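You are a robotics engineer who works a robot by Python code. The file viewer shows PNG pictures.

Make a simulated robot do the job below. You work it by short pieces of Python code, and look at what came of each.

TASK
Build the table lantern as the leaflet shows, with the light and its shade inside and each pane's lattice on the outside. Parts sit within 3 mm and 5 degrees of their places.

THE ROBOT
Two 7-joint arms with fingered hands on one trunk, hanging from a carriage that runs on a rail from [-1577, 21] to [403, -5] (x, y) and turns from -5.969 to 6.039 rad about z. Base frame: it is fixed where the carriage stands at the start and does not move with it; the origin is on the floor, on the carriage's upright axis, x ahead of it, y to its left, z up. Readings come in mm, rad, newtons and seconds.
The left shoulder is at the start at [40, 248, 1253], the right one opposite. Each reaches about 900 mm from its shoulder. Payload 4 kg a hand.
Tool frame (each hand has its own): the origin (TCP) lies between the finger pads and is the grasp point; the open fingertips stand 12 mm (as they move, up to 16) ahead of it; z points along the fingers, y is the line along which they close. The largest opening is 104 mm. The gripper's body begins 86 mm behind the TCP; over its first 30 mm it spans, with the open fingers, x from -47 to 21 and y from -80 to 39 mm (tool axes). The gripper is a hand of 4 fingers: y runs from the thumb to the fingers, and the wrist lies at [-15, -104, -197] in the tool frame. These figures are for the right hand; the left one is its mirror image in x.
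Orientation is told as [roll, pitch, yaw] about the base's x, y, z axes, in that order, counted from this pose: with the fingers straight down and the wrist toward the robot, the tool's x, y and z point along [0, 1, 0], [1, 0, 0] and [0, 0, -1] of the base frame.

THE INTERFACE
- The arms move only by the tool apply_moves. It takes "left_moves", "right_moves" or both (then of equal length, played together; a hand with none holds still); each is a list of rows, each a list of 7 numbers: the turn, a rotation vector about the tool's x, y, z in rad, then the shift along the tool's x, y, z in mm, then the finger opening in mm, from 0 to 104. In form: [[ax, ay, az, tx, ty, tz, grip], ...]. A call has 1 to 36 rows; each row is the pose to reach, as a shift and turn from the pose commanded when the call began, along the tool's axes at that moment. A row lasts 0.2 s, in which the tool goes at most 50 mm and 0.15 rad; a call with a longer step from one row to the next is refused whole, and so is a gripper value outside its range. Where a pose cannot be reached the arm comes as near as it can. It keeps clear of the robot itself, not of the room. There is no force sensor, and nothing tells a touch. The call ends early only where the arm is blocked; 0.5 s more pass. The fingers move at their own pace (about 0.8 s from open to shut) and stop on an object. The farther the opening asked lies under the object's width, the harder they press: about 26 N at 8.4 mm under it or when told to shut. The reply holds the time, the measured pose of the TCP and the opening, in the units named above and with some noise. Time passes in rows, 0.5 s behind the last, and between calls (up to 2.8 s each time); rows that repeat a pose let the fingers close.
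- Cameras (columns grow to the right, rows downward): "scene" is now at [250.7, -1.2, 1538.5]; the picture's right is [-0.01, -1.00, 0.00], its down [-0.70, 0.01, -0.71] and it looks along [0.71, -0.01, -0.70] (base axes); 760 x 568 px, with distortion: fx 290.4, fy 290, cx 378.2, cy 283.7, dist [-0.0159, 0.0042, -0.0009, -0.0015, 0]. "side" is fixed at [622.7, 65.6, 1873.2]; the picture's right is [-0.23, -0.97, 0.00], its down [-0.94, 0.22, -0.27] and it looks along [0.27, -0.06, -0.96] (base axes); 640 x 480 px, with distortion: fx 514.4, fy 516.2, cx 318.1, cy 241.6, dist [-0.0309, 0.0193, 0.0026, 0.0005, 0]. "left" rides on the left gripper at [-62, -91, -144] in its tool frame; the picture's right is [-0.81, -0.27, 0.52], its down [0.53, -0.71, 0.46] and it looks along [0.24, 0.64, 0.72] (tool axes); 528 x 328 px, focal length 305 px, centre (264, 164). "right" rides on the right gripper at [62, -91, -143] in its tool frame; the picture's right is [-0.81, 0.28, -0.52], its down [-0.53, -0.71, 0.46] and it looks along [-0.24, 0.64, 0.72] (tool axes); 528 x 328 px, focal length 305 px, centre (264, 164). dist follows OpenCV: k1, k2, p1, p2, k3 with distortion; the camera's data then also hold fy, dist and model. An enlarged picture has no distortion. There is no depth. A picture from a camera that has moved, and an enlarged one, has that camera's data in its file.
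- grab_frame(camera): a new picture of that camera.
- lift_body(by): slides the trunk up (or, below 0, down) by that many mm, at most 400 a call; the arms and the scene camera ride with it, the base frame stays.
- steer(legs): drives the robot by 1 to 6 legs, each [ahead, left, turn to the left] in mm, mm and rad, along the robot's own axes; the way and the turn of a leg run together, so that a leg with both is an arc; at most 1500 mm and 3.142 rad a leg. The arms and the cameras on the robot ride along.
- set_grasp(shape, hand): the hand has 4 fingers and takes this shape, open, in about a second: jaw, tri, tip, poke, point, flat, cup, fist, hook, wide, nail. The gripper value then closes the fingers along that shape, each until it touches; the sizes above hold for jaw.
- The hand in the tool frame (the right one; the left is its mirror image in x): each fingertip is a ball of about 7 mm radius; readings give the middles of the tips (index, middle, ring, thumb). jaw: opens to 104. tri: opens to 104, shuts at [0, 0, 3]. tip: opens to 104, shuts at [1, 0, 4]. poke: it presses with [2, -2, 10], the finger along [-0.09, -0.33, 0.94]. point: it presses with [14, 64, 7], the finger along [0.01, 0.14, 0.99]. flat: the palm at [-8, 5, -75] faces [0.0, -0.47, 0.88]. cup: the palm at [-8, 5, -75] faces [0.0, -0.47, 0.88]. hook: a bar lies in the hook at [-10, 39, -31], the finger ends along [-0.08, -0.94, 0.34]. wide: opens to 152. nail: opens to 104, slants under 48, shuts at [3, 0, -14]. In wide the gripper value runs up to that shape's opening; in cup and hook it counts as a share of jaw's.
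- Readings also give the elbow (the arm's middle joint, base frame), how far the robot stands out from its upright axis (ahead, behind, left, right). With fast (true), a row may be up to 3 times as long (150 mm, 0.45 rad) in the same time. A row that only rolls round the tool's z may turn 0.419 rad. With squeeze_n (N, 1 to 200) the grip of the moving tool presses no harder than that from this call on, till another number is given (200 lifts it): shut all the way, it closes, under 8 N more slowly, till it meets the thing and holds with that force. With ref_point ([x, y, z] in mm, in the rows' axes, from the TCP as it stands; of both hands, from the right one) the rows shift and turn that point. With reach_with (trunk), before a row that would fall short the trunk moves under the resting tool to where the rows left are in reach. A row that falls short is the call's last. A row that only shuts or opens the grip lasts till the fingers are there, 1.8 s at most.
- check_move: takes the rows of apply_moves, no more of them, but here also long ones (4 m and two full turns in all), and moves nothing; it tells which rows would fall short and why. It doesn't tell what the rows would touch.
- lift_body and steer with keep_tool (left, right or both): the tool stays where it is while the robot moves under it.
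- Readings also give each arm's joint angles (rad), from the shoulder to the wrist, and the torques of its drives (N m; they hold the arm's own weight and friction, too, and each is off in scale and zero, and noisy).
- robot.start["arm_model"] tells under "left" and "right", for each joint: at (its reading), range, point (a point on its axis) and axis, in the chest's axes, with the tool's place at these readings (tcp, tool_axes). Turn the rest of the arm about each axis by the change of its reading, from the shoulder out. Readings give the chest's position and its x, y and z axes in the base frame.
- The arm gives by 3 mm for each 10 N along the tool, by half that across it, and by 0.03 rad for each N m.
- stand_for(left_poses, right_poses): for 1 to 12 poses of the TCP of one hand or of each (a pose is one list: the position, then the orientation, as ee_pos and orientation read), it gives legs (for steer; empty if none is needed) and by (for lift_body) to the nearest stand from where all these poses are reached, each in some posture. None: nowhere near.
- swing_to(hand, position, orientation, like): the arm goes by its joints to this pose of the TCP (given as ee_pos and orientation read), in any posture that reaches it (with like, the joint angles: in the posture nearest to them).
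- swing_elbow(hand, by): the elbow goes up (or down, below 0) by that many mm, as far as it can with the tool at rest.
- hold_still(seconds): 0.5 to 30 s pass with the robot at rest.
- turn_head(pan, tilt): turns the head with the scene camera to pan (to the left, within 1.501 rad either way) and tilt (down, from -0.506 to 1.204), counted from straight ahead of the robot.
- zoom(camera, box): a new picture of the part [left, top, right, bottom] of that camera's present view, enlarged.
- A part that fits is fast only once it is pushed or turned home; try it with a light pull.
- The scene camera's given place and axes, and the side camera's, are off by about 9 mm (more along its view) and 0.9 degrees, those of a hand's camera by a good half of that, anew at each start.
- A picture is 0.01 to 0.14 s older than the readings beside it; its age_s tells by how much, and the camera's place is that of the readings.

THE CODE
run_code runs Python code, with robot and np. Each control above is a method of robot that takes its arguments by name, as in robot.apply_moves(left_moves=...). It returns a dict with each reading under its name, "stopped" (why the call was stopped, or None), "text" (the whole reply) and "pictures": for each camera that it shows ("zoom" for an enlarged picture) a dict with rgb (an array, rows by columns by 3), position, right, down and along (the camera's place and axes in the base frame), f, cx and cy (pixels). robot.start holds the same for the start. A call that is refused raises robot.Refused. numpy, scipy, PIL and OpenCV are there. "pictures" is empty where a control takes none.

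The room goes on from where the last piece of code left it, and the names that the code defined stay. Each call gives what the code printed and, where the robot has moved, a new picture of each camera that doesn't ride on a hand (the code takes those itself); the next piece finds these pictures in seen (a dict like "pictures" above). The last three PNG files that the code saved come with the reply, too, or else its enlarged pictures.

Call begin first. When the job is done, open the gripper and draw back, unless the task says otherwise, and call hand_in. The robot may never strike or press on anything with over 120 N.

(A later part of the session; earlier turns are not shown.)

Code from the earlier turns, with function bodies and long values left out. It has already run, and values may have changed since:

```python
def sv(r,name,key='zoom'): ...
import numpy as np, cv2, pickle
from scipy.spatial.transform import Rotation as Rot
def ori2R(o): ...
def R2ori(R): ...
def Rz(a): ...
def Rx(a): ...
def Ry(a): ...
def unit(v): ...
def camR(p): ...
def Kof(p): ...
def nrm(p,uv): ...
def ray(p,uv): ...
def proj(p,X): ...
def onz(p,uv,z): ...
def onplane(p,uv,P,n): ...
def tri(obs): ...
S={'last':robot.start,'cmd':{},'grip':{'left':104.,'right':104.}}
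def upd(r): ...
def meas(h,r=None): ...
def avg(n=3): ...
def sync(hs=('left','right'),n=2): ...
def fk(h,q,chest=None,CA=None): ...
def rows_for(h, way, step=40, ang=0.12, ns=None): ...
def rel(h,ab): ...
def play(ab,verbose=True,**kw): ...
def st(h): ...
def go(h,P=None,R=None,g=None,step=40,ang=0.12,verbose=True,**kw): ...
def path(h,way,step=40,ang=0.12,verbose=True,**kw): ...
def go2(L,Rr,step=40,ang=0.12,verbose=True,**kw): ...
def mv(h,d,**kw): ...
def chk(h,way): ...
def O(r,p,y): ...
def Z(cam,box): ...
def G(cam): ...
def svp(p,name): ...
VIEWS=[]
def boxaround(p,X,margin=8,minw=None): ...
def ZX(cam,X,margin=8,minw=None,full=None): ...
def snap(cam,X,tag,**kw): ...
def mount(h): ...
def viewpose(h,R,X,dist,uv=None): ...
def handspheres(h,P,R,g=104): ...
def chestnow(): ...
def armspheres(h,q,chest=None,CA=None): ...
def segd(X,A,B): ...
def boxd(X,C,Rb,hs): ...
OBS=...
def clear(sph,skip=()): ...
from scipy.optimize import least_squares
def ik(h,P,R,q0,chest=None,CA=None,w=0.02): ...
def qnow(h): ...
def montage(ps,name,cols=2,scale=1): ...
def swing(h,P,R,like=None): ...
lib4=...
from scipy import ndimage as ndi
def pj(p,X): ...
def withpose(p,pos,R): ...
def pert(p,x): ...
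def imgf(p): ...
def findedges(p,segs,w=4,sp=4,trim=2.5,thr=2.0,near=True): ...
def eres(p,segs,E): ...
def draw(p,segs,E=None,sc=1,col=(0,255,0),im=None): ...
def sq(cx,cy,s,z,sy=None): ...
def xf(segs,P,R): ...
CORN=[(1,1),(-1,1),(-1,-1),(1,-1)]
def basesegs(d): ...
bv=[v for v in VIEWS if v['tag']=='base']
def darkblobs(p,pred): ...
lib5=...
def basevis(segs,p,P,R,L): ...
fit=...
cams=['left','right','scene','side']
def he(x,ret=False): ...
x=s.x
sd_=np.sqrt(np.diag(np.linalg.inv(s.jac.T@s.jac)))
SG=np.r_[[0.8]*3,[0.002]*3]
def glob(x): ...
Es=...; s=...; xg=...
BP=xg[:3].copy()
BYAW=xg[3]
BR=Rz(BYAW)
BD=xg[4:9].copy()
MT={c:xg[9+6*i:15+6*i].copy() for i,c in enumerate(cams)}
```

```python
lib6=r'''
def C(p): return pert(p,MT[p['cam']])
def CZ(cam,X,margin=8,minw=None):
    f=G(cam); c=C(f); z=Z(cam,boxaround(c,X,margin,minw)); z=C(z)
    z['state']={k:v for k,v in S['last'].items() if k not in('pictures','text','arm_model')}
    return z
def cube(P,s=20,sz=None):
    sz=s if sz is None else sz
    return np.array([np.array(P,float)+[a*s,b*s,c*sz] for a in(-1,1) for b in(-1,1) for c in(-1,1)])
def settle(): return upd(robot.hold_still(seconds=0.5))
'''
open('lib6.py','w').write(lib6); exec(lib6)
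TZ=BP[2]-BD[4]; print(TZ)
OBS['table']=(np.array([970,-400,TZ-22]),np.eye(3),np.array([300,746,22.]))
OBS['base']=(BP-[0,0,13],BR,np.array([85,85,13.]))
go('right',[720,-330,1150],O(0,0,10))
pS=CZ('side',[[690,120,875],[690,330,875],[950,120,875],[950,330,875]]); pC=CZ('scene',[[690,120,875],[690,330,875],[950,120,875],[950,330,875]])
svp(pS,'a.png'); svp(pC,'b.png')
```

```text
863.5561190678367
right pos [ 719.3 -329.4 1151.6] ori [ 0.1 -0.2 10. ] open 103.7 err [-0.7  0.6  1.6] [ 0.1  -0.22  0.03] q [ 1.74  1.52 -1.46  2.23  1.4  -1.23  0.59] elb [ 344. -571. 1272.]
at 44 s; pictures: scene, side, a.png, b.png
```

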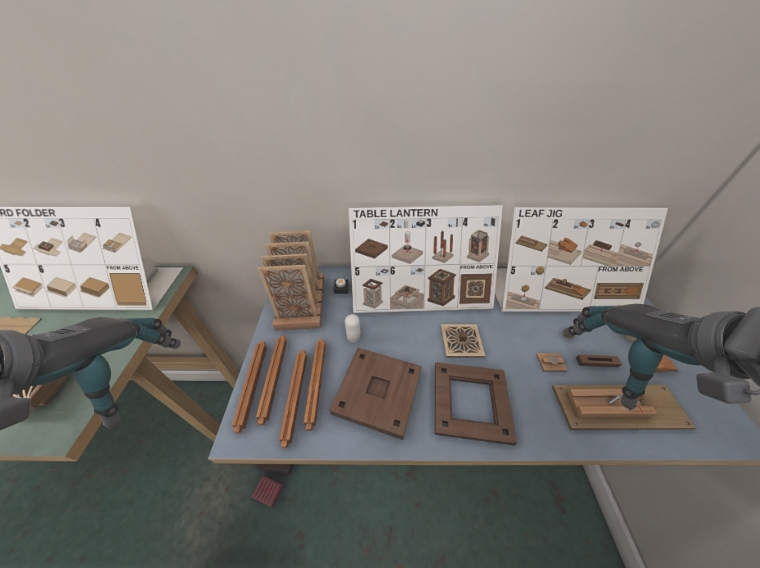

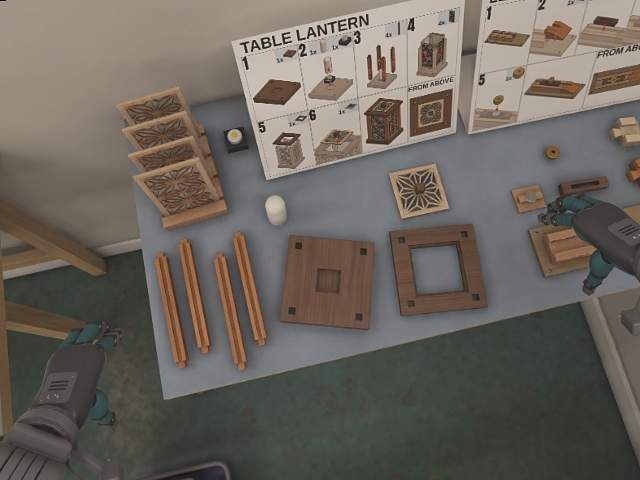

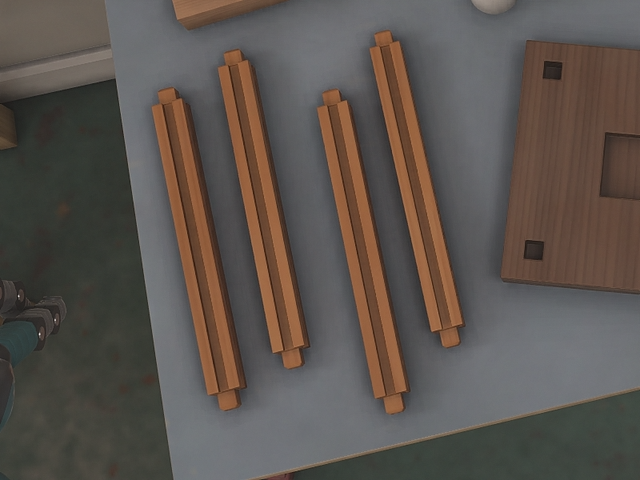

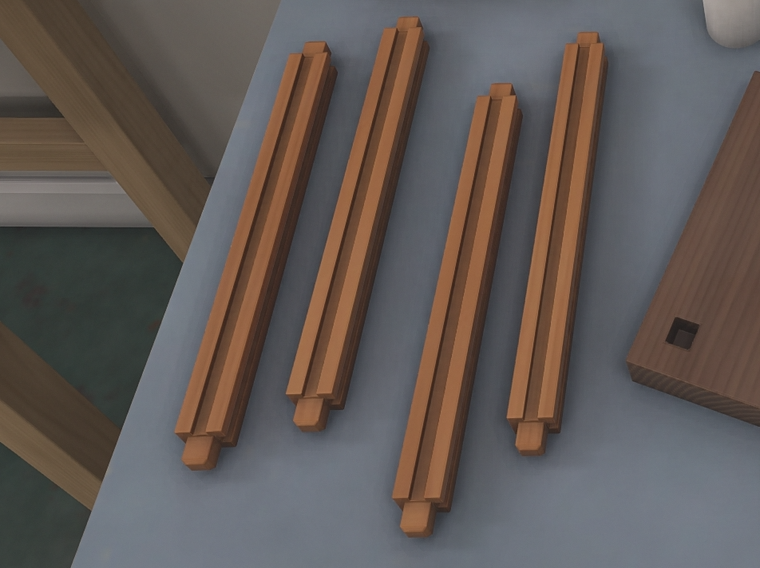

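```python
ends=[((165,103),(309,53),(222,392),(198,433)),((232,64),(404,28),(287,350),(310,395)),((330,105),(496,96),(389,395),(417,498)),((382,44),(583,44),(446,329),(531,418))]
POSTS=[]
for a,b,c,d in ends:
    F,e1=tri([(pS,a),(pC,b)]); N,e2=tri([(pS,c),(pC,d)]); print(F,e1,N,e2)
    F=onz(pS,a,TZ+21);N=onz(pS,c,TZ+21); print('   ',F,N,np.linalg.norm(F-N),np.degrees(np.arctan2(*(F-N)[[1,0]])))
    POSTS.append((N,F))
h='left'; PV=[]
for X,R,d in [(POSTS[2][0],O(0,0,-30),270),(POSTS[2][1],O(0,10,-40),290)]:
    P=viewpose(h,R,X,d,(360,150)); q,e=ik(h,P,R,qnow(h)); c=clear(handspheres(h,P,R)+armspheres(h,q)); print(P,e,c)
    if min(c.values())<35 or e>0.2: print('skip'); continue
    go(h,P,R); settle()
    PV.append(CZ(h,cube(X-[0,0,10],16),margin=2)); PV.append(CZ(h,cube(X-[0,0,10],70,10),margin=2))
montage(PV,'a.png',scale=1.5)
```

```text
[935.1  309.25 883.6 ] [0.4, 0.4] [727.86 305.   883.04] [0.3, 0.3]
    [934.57 309.36 884.56] [727.47 304.89 884.56] 207.15586741092127 1.2372661855483715
[952.11 258.38 882.71] [0.3, 0.3] [744.7  257.59 881.99] [0.5, 0.5]
    [951.33 258.29 884.56] [744.09 257.46 884.56] 207.24102743608162 0.22899920477802124
[904.85 195.95 884.43] [0.3, 0.3] [698.65 196.52 882.4 ] [0.5, 0.5]
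    [904.65 196.24 884.56] [698.18 196.62 884.56] 206.47079586459236 -0.1043621050864612
[940.94 151.81 880.92] [0.2, 0.2] [731.83 149.64 884.7 ] [0.6, 0.6]
    [939.83 151.36 884.56] [731.54 150.15 884.56] 208.2980497077867 0.3318729074521635
[681.39 288.68 965.69] 2.411340262855974e-05 {'table': 90, 'rack': 239, 'leaflet': 365, 'wall': 536, 'shade': 263, 'base': 159}
left pos [684.6 290.8 969.7] ori [ -0.1   0.3 -29.9] open 103.6 err [3.21 2.12 4.01] [0.09 0.28 0.15] q [ 0.87  1.52 -1.15  2.27  1.17 -0.76  0.33] elb [ 331.  571. 1240.]
[909.73 285.95 993.2 ] 7.603460096362649e-05 {'table': 107, 'rack': 10, 'leaflet': 205, 'wall': 305, 'shade': 147, 'base': 206}
skip
at 46 s; pictures: scene, side, a.png
```

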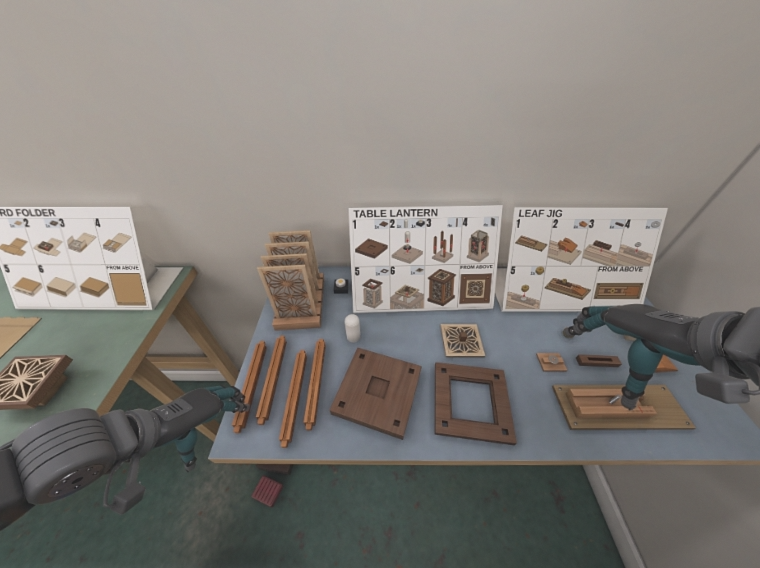

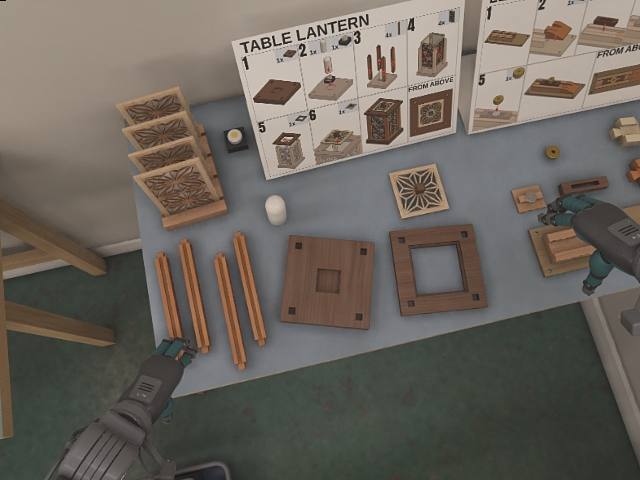

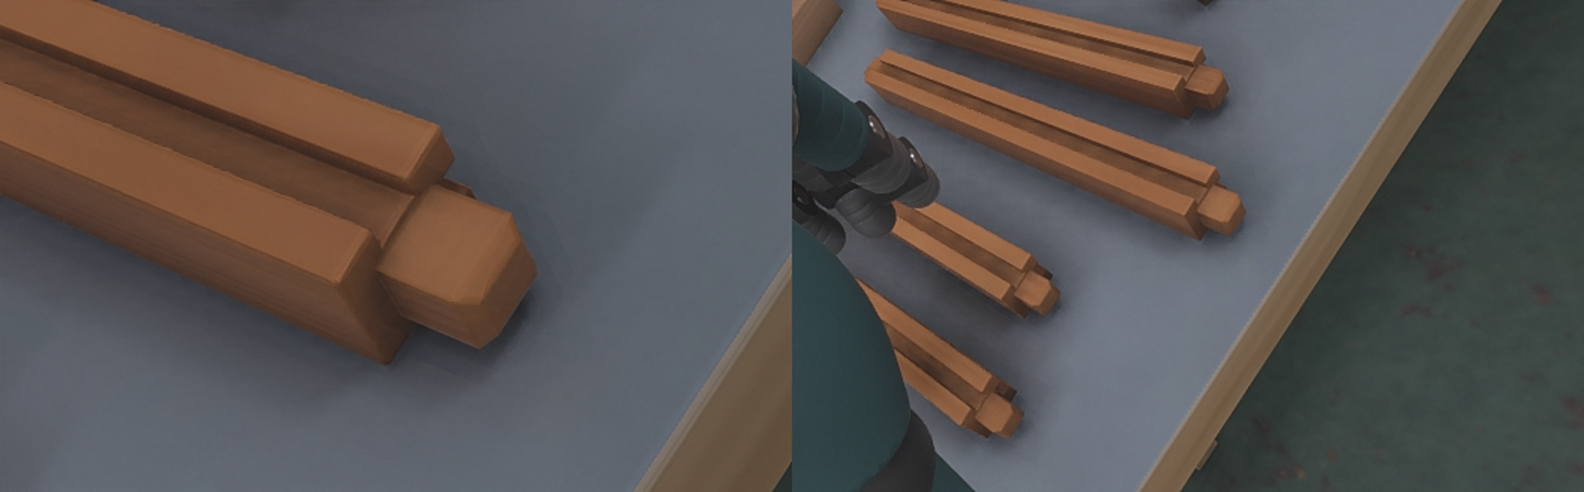

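```python
lib7=r'''
def postmodel(d):
    L,W,Tw,T1,T2,Gw,Gd=d; w=W/2;g=Gw/2;e=w-Gd;t=Tw/2; ch=1.3
    poly=[(w,-w),(w,-g),(e,-g),(e,g),(w,g),(w,w),(g,w),(g,e),(-g,e),(-g,w),(-w,w),(-w,-w)]
    A=lambda *a:np.array(a,float); s=[]
    for x,y in poly: s.append((A(x,y,0),A(x,y,L)))
    for z in (0,L):
        for i in range(12): s.append((A(*poly[i],z),A(*poly[(i+1)%12],z)))
    for a,b in CORN: s+=[(A(a*t,b*t,0),A(a*t,b*t,-T1+2)),(A(a*t,b*t,L),A(a*t,b*t,L+T2-2))]
    s+=sq(0,0,Tw-2*ch,-T1)+sq(0,0,Tw-2*ch,L+T2)
    bx=[((-w,-w,0),(e,e,L)),((e-1,-w,0),(w,-g,L)),((g,g,0),(w,w,L)),((-w,e-1,0),(-g,w,L)),((-t,-t,-T1+2),(t,t,L+T2-2)),((-t+ch,-t+ch,-T1),(t-ch,t-ch,L+T2))]
    return s,bx
def hidden(c,X,bx,eps=0.08):
    X=np.array(X).reshape(-1,3); D=X-c; hid=np.zeros(len(X),bool); D=np.where(np.abs(D)<1e-9,1e-9,D)
    for lo,hi in bx:
        t1=(np.array(lo)+eps-c)/D; t2=(np.array(hi)-eps-c)/D
        tn=np.minimum(t1,t2).max(1); tf=np.maximum(t1,t2).min(1); hid|=(tn<tf)&(tn<1)&(tf>0)
    return hid
def vis(p,model,P,R):
    s,bx=model; c=R.T@(p['position']-P)
    M=np.array([[a*0.7+b*0.3,a*0.3+b*0.7] for a,b in s]); hd=hidden(c,M.reshape(-1,3),bx).reshape(-1,2).any(1)
    return [None if k else (R@a+P,R@b+P) for (a,b),k in zip(s,hd)]
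def rob(r,s=0.4):
    r=r/s; return np.sign(r)*np.sqrt(np.log1p(r*r))
def lying(x,W):
    a=np.array([np.cos(x[2]),np.sin(x[2]),0]); A=np.array([0,0,1.]); return np.array([x[0],x[1],TZ+W/2]),np.c_[A,np.cross(a,A),a]
'''
open('lib7.py','w').write(lib7); exec(lib7)
st('left')
PD=np.array([207,21,12,14,12,8,4.])
xp=np.array([[N[0],N[1],np.arctan2(*(F-N)[[1,0]])] for N,F in POSTS])
pv=[pS,pC,PV[0],PV[1],CZ('side',cube([930,175,875],35,10),margin=2),CZ('side',cube([715,175,875],35,10),margin=2),CZ('scene',cube([930,175,875],35,10),margin=2)]
use=[(0,1,2,3),(0,1,2,3),(2,),(2,3),(2,3),(2,3),(2,3)]
x=np.r_[PD,xp.ravel(),np.zeros(2*len(pv))]
def cam2(i,x): return pert(pv[i],np.r_[0,0,0,x[19+2*i:21+2*i],0])
for w in (7,5,4,3,2.5,2):
    Es={}
    for i in range(len(pv)):
        for k in use[i]:
            q=cam2(i,x); Es[i,k]=findedges(q,vis(q,postmodel(x[:7]),*lying(x[7+3*k:10+3*k],x[1])),w*(2 if i==2 else 1),sp=5)
    def f(x):
        m=postmodel(x[:7])[0]
        return np.concatenate([rob(eres(cam2(i,x),xf(m,*lying(x[7+3*k:10+3*k],x[1])),E),w/5) for (i,k),E in Es.items()]+[x[19:]/0.0005*np.repeat([10,1,1,1,10,10,1],2)])
    x=least_squares(f,x,x_scale='jac',max_nfev=12).x; print(x[:7])
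PD=x[:7].copy(); xp=x[7:19].reshape(4,3); print(xp[:,:2],np.degrees(xp[:,2]),x[19:]*1000)
ims=[]
for i in (2,4,5,6):
    q=cam2(i,x); ims.append(draw(q,sum([vis(q,postmodel(PD),*lying(xp[k],PD[1])) for k in use[i]],[])))
montage(ims,'a.png')
```

```text
left pos [682.  290.3 968.3] ori [ -0.1   0.2 -29.7] open 103.6 err [0.61 1.62 2.61] [0.06 0.23 0.26] q [ 0.87  1.53 -1.15  2.28  1.16 -0.76  0.34] elb [ 331.  571. 1240.]
[207.07  21.34  11.78  12.08  12.33   7.03   0.25]
[207.06  21.5   11.83  11.89  12.27   7.04   0.96]
[207.01  21.58  11.86  11.89  12.24   7.12   1.46]
[206.85  21.66  11.87  11.89  12.28   7.12   1.23]
[206.83  21.7   11.87  11.91  12.2    7.12   1.07]
[206.81  21.72  11.89  11.93  12.18   7.08   0.64]
[[728.09 303.87]
 [744.59 256.56]
 [698.3  195.61]
 [732.25 149.51]] [ 1.21  0.34 -0.19  0.14] [-0.09  0.06  0.02  0.62  4.33 -3.92  3.44 -3.11 -0.13 -0.06 -0.09 -0.14  0.14  0.78]
at 46 s; pictures: a.png
```

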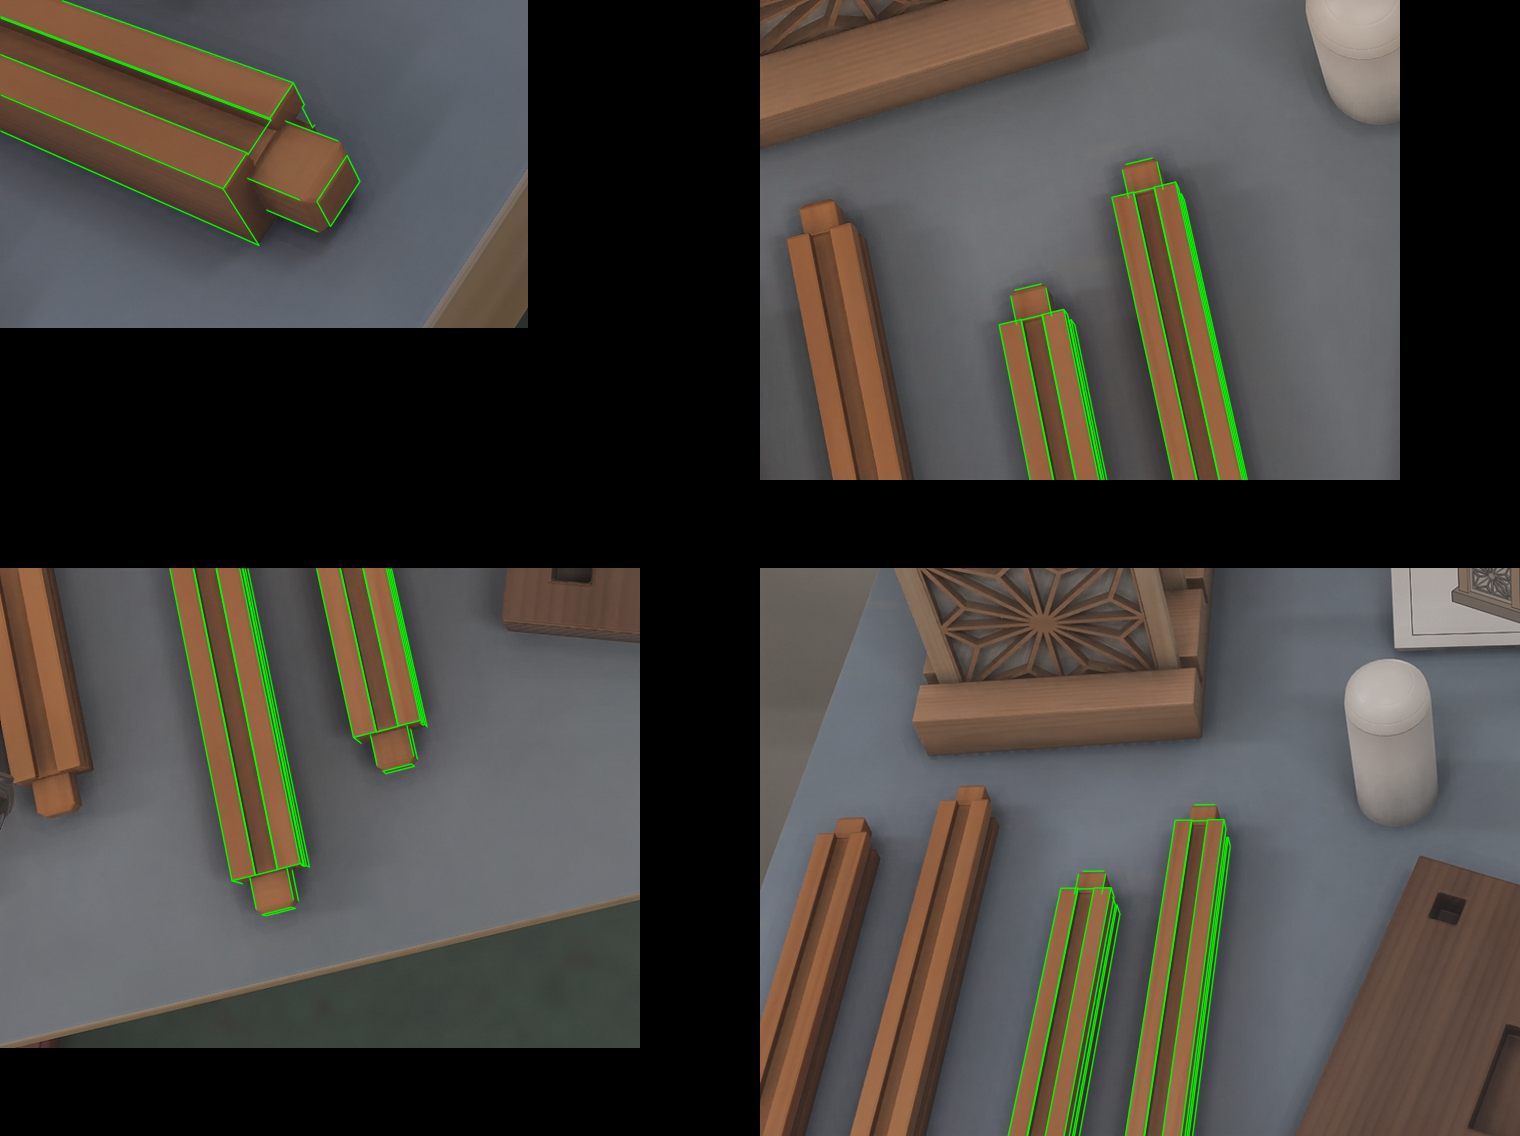

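```python
PD[6]=4.3
h='left'; X=np.array([1160,116,885.])
R=O(0,-15,0); P=viewpose(h,R,X,520,(370,120)); q,e=ik(h,P,R,qnow(h)); c=clear(handspheres(h,P,R)+armspheres(h,q)); print(P,e,c)
assert min(c.values())>40
go(h,[700,260,1060]); go(h,P,R); settle()
L1=CZ('left',cube(X,35),margin=2); L2=CZ('side',cube(X,35),margin=2); L3=CZ('scene',cube(X,35),margin=2)
F1=C(G('left'))
svp(L2,'a.png'); svp(L3,'b.png'); montage([L1,F1],'c.png',scale=1.5)
```

```text
[ 872.89  233.59 1083.93] 3.769186337511943e-05 {'table': 195, 'rack': 67, 'leaflet': 246, 'wall': 361, 'shade': 187, 'base': 217}
left pos [ 697.3  259.9 1063.7] ori [ -0.2   0.2 -30.2] open 103.6 err [-2.7 -0.1  3.7] [-0.03  0.28 -0.19] q [ 1.02  1.44 -0.99  2.3   1.33 -1.03  0.36] elb [ 359.  565. 1237.]
left pos [ 873.2  231.2 1084. ] ori [ -0.1 -14.6   0.1] open 103.6 err [ 0.31 -2.39  0.07] [-0.11  0.39  0.03] q [ 1.12  0.96 -1.07  1.96  0.67 -1.21  0.96] elb [ 483.  498. 1179.]
at 49 s; pictures: scene, side, a.png, b.png, c.png
```

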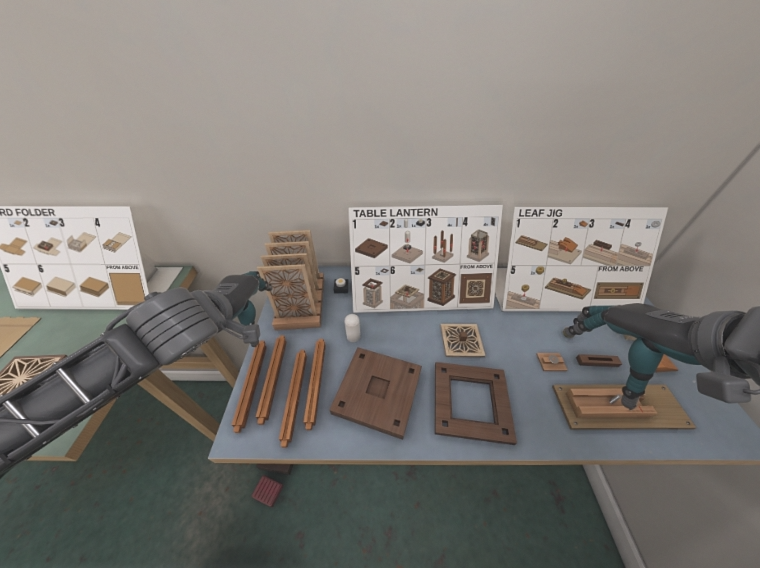

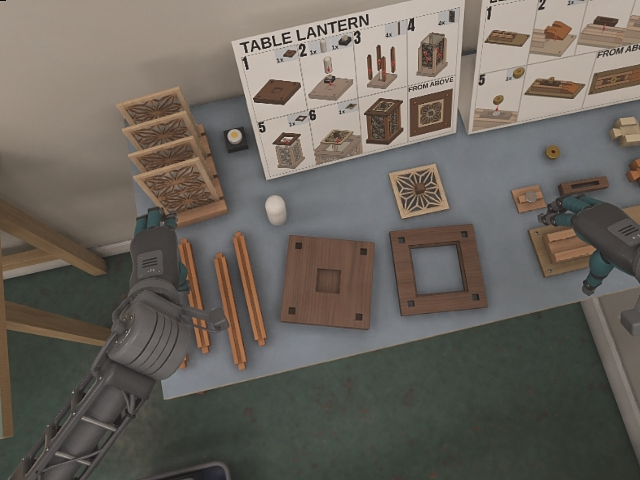

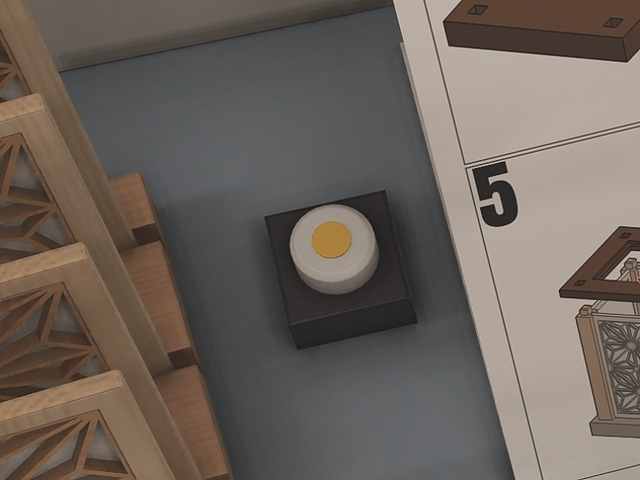

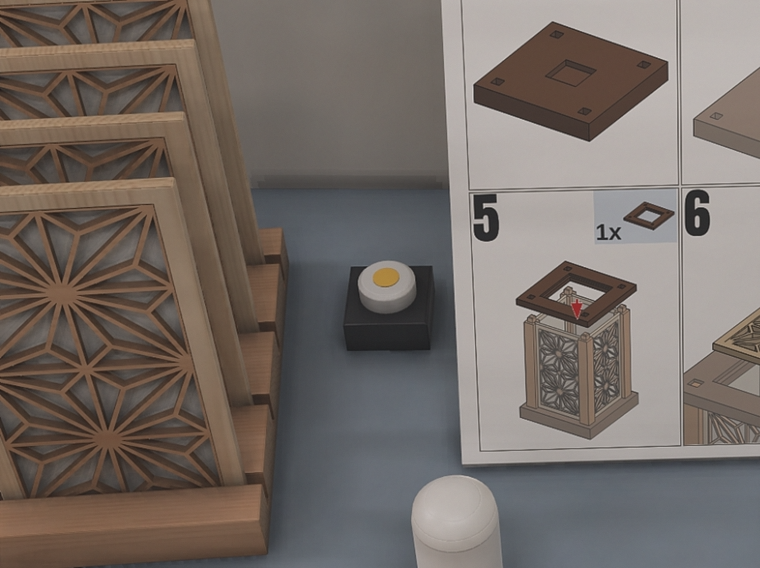

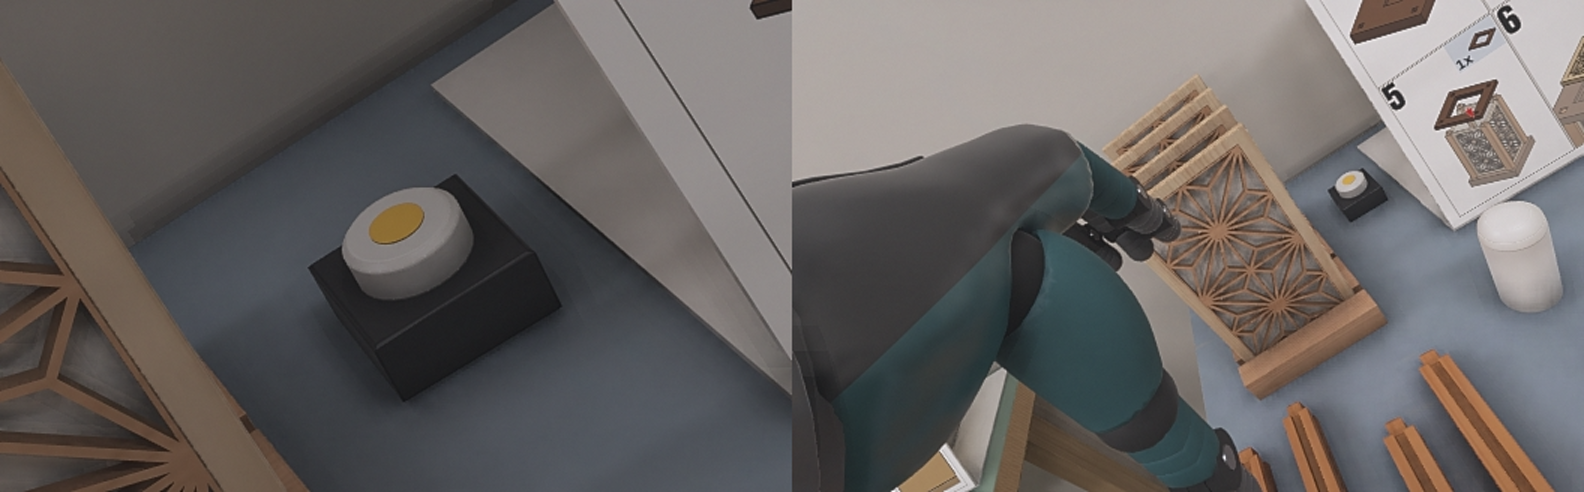

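```python
d15=lambda u:((u[0]+0.5)/1.5-0.5,(u[1]+0.5)/1.5-0.5)
pts={'top FL':((265,216),(350,266),(309,266)),'top FR':((385,190),(433,266),(455,175)),'top NR':((410,297),(432,323),(535,250)),'top NL':((289,323),(344,323),(372,346)),
'bot NL':((298,348),(346,350),(405,401)),'bot NR':((417,323),(430,350),(561,306)),'led':((331,240),(386,277),(396,223))}
for k,(a,b,c) in pts.items(): print(k,*tri([(L2,a),(L3,b),(L1,d15(c))]))
print('leaflet foot back',onz(L1,d15((432,86)),TZ),onz(L2,(400,43),TZ))
print('leaflet BL',onz(L3,(463,464),TZ+1))
print('pane corners',tri([(L2,(120,371)),(L3,(173,178))]),tri([(L2,(84,243)),(L3,(184,113))]),tri([(L2,(41,94)),(L3,(194,40))]))
print('rack',onz(L3,(266,553),TZ),tri([(L2,(140,172)),(L3,(282,228))]))
cs=C(G('scene')); cd=C(G('side'))
A1=CZ('scene',cube([1195,72,1135],30),margin=2); A2=CZ('side',cube([1195,72,1135],30),margin=2)
B1=CZ('scene',cube([1090,236,1080],80,10),margin=2); B2=CZ('side',cube([1090,236,1080],80,10),margin=2)
S1=CZ('scene',cube([975,73,900],25,45),margin=2); S2=CZ('side',cube([975,73,900],25,45),margin=2)
montage([A1,A2],'a.png'); montage([B1,B2],'b.png'); montage([S1,S2],'c.png')
```

```text
top FL [1177.27  134.56  880.69] [0.7, 1.2, 0.8]
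top FR [1178.02   90.46  879.33] [0.3, 0.6, 0.4]
top NR [1135.22   89.55  878.79] [0.9, 1.3, 0.5]
top NL [1134.25  134.31  880.92] [0.5, 0.9, 0.6]
bot NL [1134.02  134.74  860.22] [0.7, 1.4, 1.1]
bot NR [1133.38   90.63  860.44] [0.3, 0.8, 0.7]
led [1155.29  112.6   893.8 ] [0.3, 0.8, 0.7]
leaflet foot back [1241.09   73.46  863.56] [1244.46   72.71  863.56]
leaflet BL [1052.79   69.39  864.56]
pane corners (array([1028.43,  170.12, 1078.85]), [0.4, 0.4]) (array([1071.1 ,  172.93, 1077.2 ]), [0.3, 0.3]) (array([1121.05,  176.47, 1077.31]), [0.4, 0.4])
rack [1000.59  161.15  863.56] (array([1200.53,  173.66,  888.76]), [0.5, 0.5])
at 49 s; pictures: a.png, b.png, c.png
```

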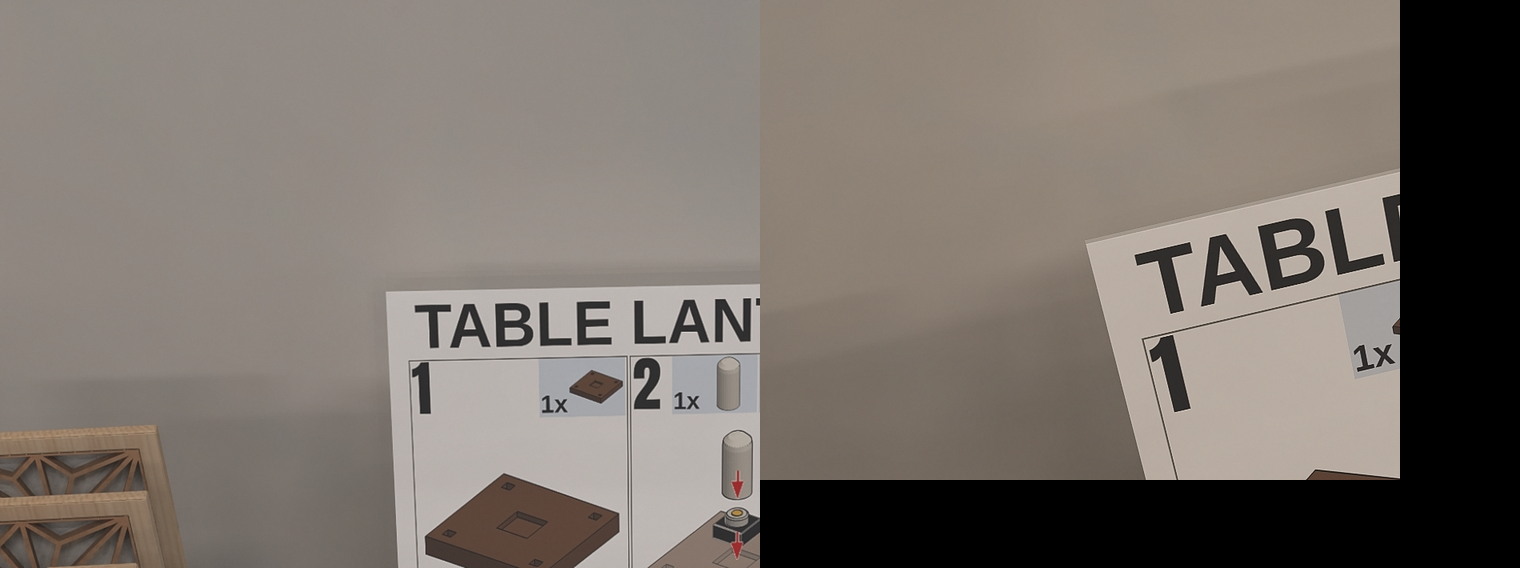

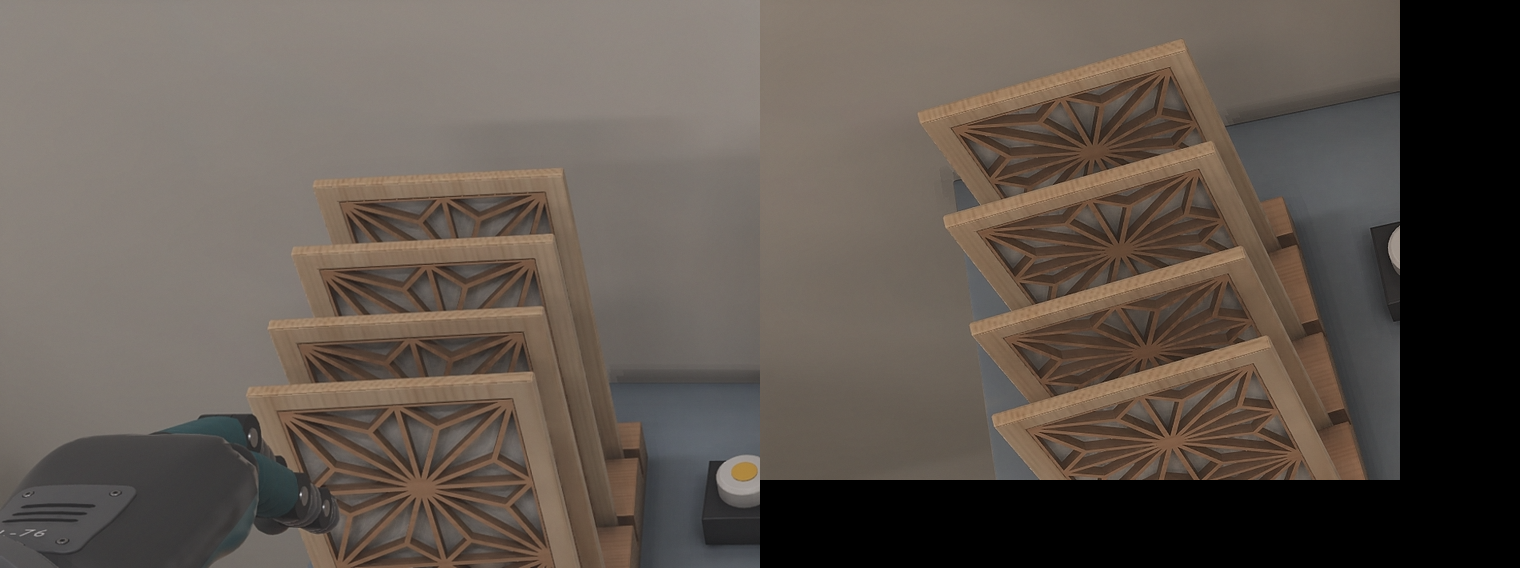

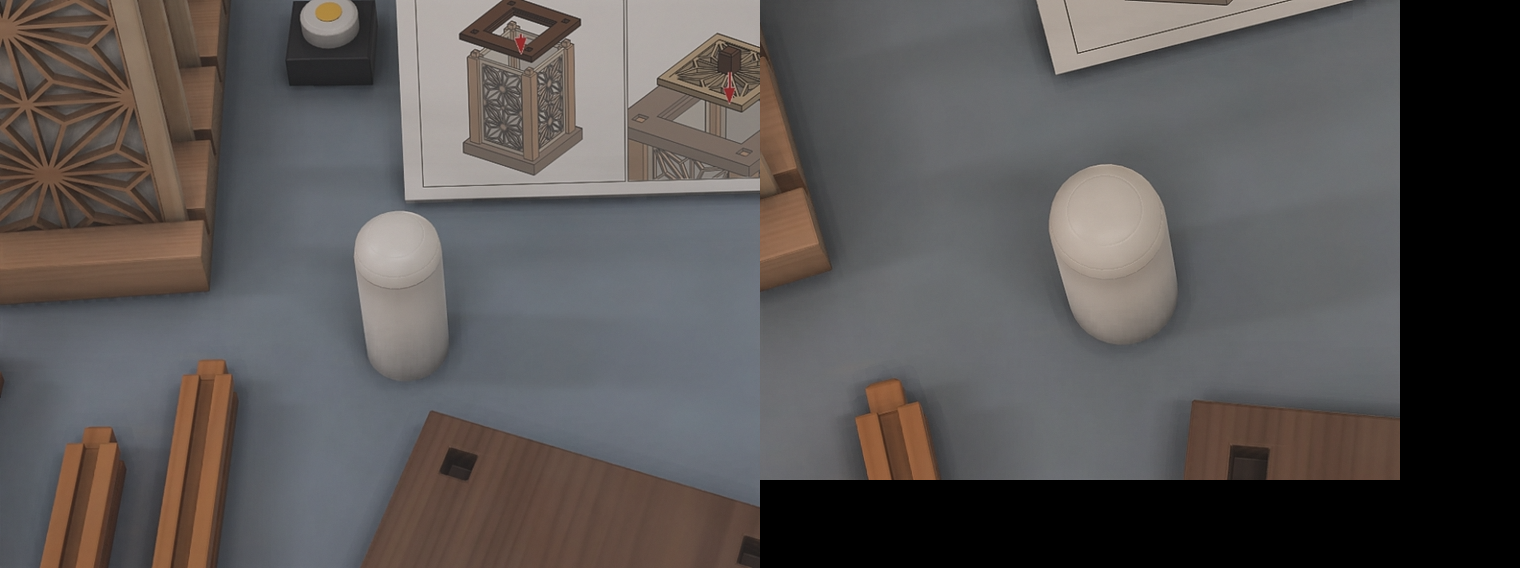

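```python
print('leaflet TL',tri([(A1,(386,292)),(A2,(1086-760,243))]))
pc=[((247,394),(533,379),(994,422),(1270,342)),((268,327),(542,314),(972,330),(1242,253)),((292,253),(552,240),(945,222),(1213,148)),((313,186),(562,175),(920,119),(1183,45))]
for a,b,c,d in pc:
    l,e1=tri([(B1,a),(B2,(c[0]-760,c[1]))]); r_,e2=tri([(B1,b),(B2,(d[0]-760,d[1]))]); print(l,r_,e1,e2,np.linalg.norm(l-r_),np.degrees(np.arctan2(*(l-r_)[[0,1]])))
print('table back',onz(L2,(220,40),TZ),onz(L3,(350,190),TZ))
print('shade foot front',onz(S1,(407,381),TZ),onz(S2,(1122-760,345),TZ))
print('shade ring',tri([(S1,(399,289)),(S2,(1112-760,278))]))
print('shade sides',onz(S1,(355,256),925),onz(S1,(442,254),925),onz(S2,(1049-760,228),925),onz(S2,(1167-760,220),925))
print(onz(S1,(366,346),TZ),onz(S1,(449,344),TZ))
# look at the left hand from the right hand's camera later; first the fixed views
P,R=meas('left'); H1=CZ('side',cube(P+R@[0,-70,-140],130),margin=2); H2=CZ('scene',cube(P+R@[0,-70,-140],110),margin=2)
def drawsph(p,sph):
    im=p['rgb'].copy()
    for c,r in sph:
        u=pj(p,c)[0]; d=np.dot(c-p['position'],p['along']); cv2.circle(im,(int(u[0]),int(u[1])),int(p['f']*r/d),(0,255,0),1)
    return im
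sp=handspheres('left',P,R)+armspheres('left',qnow('left'))
montage([drawsph(H1,sp),drawsph(H2,sp)],'a.png')
```

```text
leaflet TL (array([1199.88,   71.95, 1128.34]), [0.3, 0.3])
[1019.36  282.5  1077.23] [1027.21  170.11 1076.5 ] [0.3, 0.3] [0.3, 0.3] 112.66818317409076 -3.9942324169482246
[1061.14  285.39 1076.85] [1069.78  173.89 1074.86] [0.5, 0.5] [0.0, 0.0] 111.85172111083018 -4.428923840430641
[1112.28  289.21 1075.75] [1118.9   176.92 1076.21] [0.4, 0.4] [0.2, 0.2] 112.48703255785084 -3.3692939063872163
[1161.69  292.48 1075.86] [1171.29  180.96 1073.64] [0.4, 0.4] [0.2, 0.2] 111.95220189484611 -4.919298470050744
table back [1261.86  137.13  863.56] [1258.74  145.1   863.56]
shade foot front [948.23  64.11 863.56] [948.98  68.64 863.56]
shade ring (array([951.02,  65.03, 929.3 ]), [1.7, 1.7])
shade sides [972.71  84.11 925.  ] [973.23  45.95 925.  ] [973.77  82.73 925.  ] [967.1  44.8 925. ]
[967.42  83.95 863.56] [967.96  45.64 863.56]
at 49 s; pictures: a.png
```

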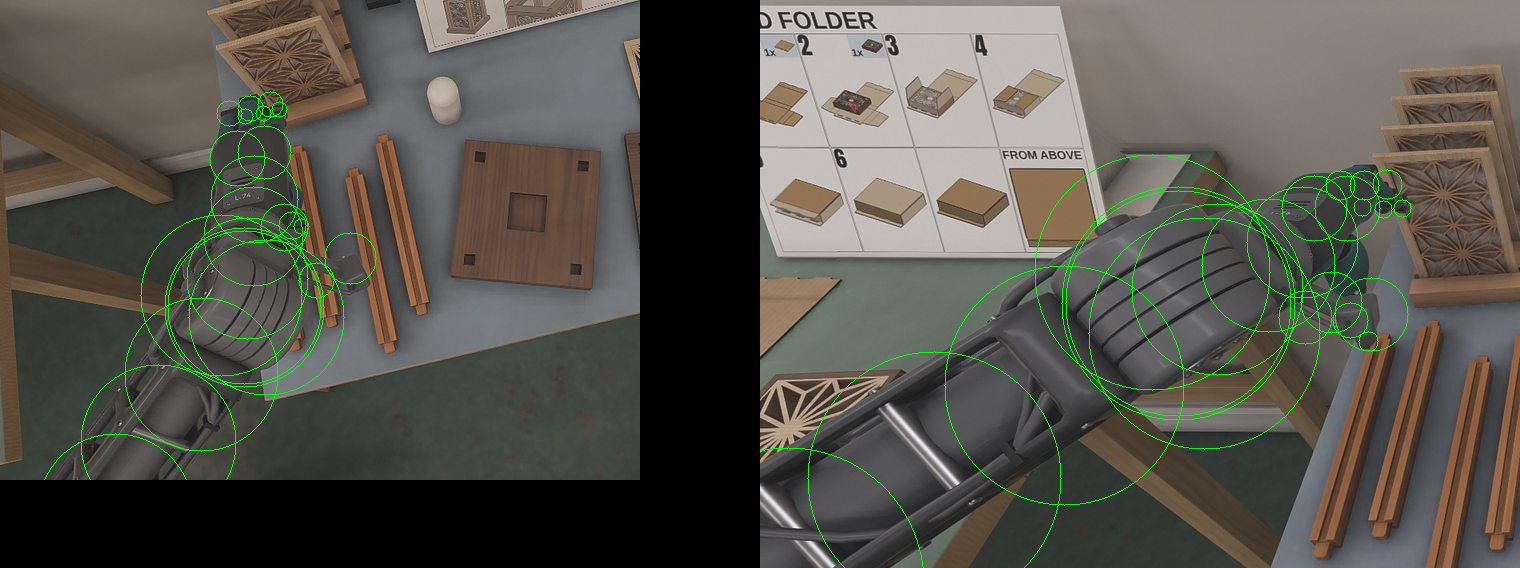

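```python
go('left',[800,120,1150],O(0,0,0))
def grip(h,g,n=1,**kw):
    P,R=S['cmd'][h]; return play({h:[(P,R,g)]*n},False,**kw)
def shape(h,s):
    r=upd(robot.set_grasp(shape=s,hand=h)); S['grip'][h]=152. if s=='wide' else 104.; return r
for s_ in ('tri','tip','jaw'):
    r=shape('left',s_); print(s_,r['left_opening'],r['left_fingertips'])
    for g in (60,44,31,21,6):
        r=grip('left',g); print('  ',g,r['left_opening'],r['left_fingertips'])
grip('left',22)
R=O(0,-20,30); X=np.array([790,120,1200.]); P=viewpose('right',R,X,420,(150,110)); q,e=ik('right',P,R,qnow('right')); print(P,e,q)
for Rr in (O(50,-20,30),O(60,0,40),O(70,0,10)):
    P=viewpose('right',Rr,X,420,(150,130)); q,e=ik('right',P,Rr,qnow('right')); print(P,e,q,clear(handspheres('right',P,Rr)+armspheres('right',q)))
```

```text
left pos [ 800.   118.7 1149.7] ori [-0.1  0.   0.1] open 103.6 err [ 0.  -1.3 -0.3] [-0.11 -0.    0.06] q [ 1.33  0.67 -1.05  1.96  0.92 -1.7   1.06] elb [ 558.  428. 1209.]
tri 101.9 [[-8.6, 57.5, 2.1], [9.0, 59.3, 4.0], [24.8, -7.3, -51.2], [-0.1, -60.1, 2.7]]
   60 59.1 [[-8.5, 36.7, 3.8], [8.0, 36.9, 4.0], [25.6, -6.6, -54.8], [-0.1, -36.9, 3.4]]
   44 42.8 [[-8.4, 28.8, 3.9], [8.9, 28.5, 3.9], [25.6, -6.6, -54.8], [0.4, -28.9, 2.4]]
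   31 30.7 [[-7.6, 22.6, 3.7], [9.3, 20.8, 3.3], [25.1, -6.9, -56.5], [-0.7, -19.6, 2.0]]
   21 21.1 [[-9.1, 16.5, 4.3], [8.8, 17.0, 4.2], [24.8, -6.8, -54.9], [-0.7, -17.1, 2.1]]
   6 8.6 [[-7.2, 10.4, 3.6], [8.6, 10.4, 3.5], [24.7, -6.6, -57.0], [0.2, -10.2, 1.6]]
tip 91.5 [[-1.5, 57.5, 2.1], [9.2, -5.8, -45.2], [25.3, -6.0, -54.7], [0.3, -57.4, 1.2]]
   60 60.0 [[-0.1, 35.6, 3.6], [8.6, -2.5, -45.7], [25.5, -6.7, -55.2], [0.0, -36.9, 3.1]]
   44 42.5 [[-0.3, 27.5, 4.0], [8.6, -2.5, -45.7], [25.5, -6.7, -55.2], [0.1, -29.7, 2.5]]
   31 29.8 [[-0.1, 21.3, 2.3], [8.8, -4.2, -48.2], [25.5, -6.7, -55.2], [0.2, -19.5, 3.1]]
   21 20.8 [[0.2, 17.0, 3.9], [8.9, -3.6, -47.2], [24.6, -6.8, -54.5], [0.5, -18.3, 3.1]]
   6 5.4 [[-1.2, 10.0, 3.8], [8.9, -3.6, -47.2], [25.0, -8.0, -54.8], [0.2, -10.9, 3.4]]
jaw 93.2 [[-5.2, 57.1, 2.7], [9.0, 52.5, 3.5], [27.8, 50.0, 2.7], [0.0, -57.0, 1.9]]
   60 57.2 [[-5.7, 35.9, 3.8], [11.4, 36.7, 4.2], [28.6, 38.1, 0.1], [-0.1, -34.4, 4.1]]
   44 43.8 [[-5.4, 28.1, 4.0], [10.6, 28.8, 4.1], [27.1, 30.2, -0.2], [0.8, -29.2, 3.2]]
   31 31.6 [[-6.1, 21.1, 3.7], [11.5, 23.0, 3.4], [27.7, 22.3, -0.2], [0.0, -20.7, 1.3]]
   21 20.0 [[-5.8, 16.6, 4.1], [10.7, 16.5, 3.9], [27.4, 18.2, -0.3], [0.1, -14.6, 1.9]]
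   6 7.0 [[-5.5, 6.8, 2.8], [11.0, 9.3, 2.9], [27.2, 11.3, 0.0], [0.6, -6.6, 0.3]]
[ 660.69  -95.   1313.03] 1.8145488917560754e-05 [ 2.    1.05 -1.26  2.37  1.44 -1.25  0.95]
[ 763.9  -148.55 1188.37] 7.895744632118282e-05 [ 1.18  1.22 -1.1   1.91  2.4  -0.69 -0.12] {'table': 295, 'rack': 359, 'leaflet': 323, 'wall': 449, 'shade': 313, 'base': 290}
[ 817.76 -148.61 1203.96] 5.423369240607719e-05 [ 1.31  0.84 -1.08  1.35  2.36 -1.27  0.1 ] {'table': 308, 'rack': 326, 'leaflet': 267, 'wall': 379, 'shade': 285, 'base': 283}
[ 679.26 -123.83 1165.07] 0.00010689427133116078 [ 1.41  1.49 -1.53  2.33  2.3  -0.29  0.49] {'table': 267, 'rack': 392, 'leaflet': 375, 'wall': 540, 'shade': 321, 'base': 247}
at 72 s; pictures: scene, side
```

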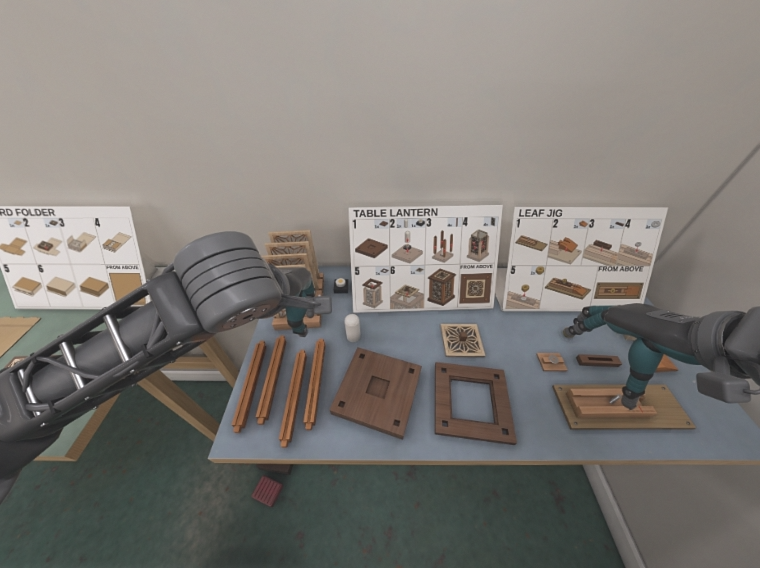

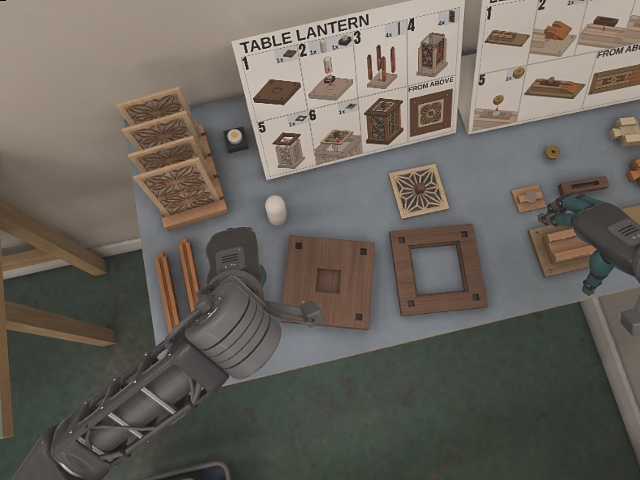

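```python
shape('left','tri'); grip('left',44)
Rr=O(60,0,40); P=viewpose('right',Rr,X,450,(150,130)); go('right',P,Rr); settle()
P,R=meas('left')
H1=CZ('right',cube(P+R@[0,-40,-80],90),margin=2); H2=CZ('right',cube(P+R@[0,0,-20],45),margin=2); H3=CZ('left',cube(P,30),margin=2)
def grid(p,P,R,x=0):
    sg=[(P+R@[x,y,-250],P+R@[x,y,0]) for y in range(-150,51,50)]+[(P+R@[x,-150,z],P+R@[x,50,z]) for z in range(-250,1,50)]
    return draw(p,sg)
montage([grid(H1,P,R),H2,H3,C(G('right'))],'a.png',scale=1.5)
```

```text
right pos [ 818.6 -176.3 1213. ] ori [60.1  0.1 40.1] open 103.7 err [-0.41  0.82 -0.22] [0.04 0.11 0.11] q [ 1.49  0.91 -1.35  1.31  2.57 -1.25 -0.03] elb [ 522. -485. 1251.]
at 78 s; pictures: scene, side, a.png
```

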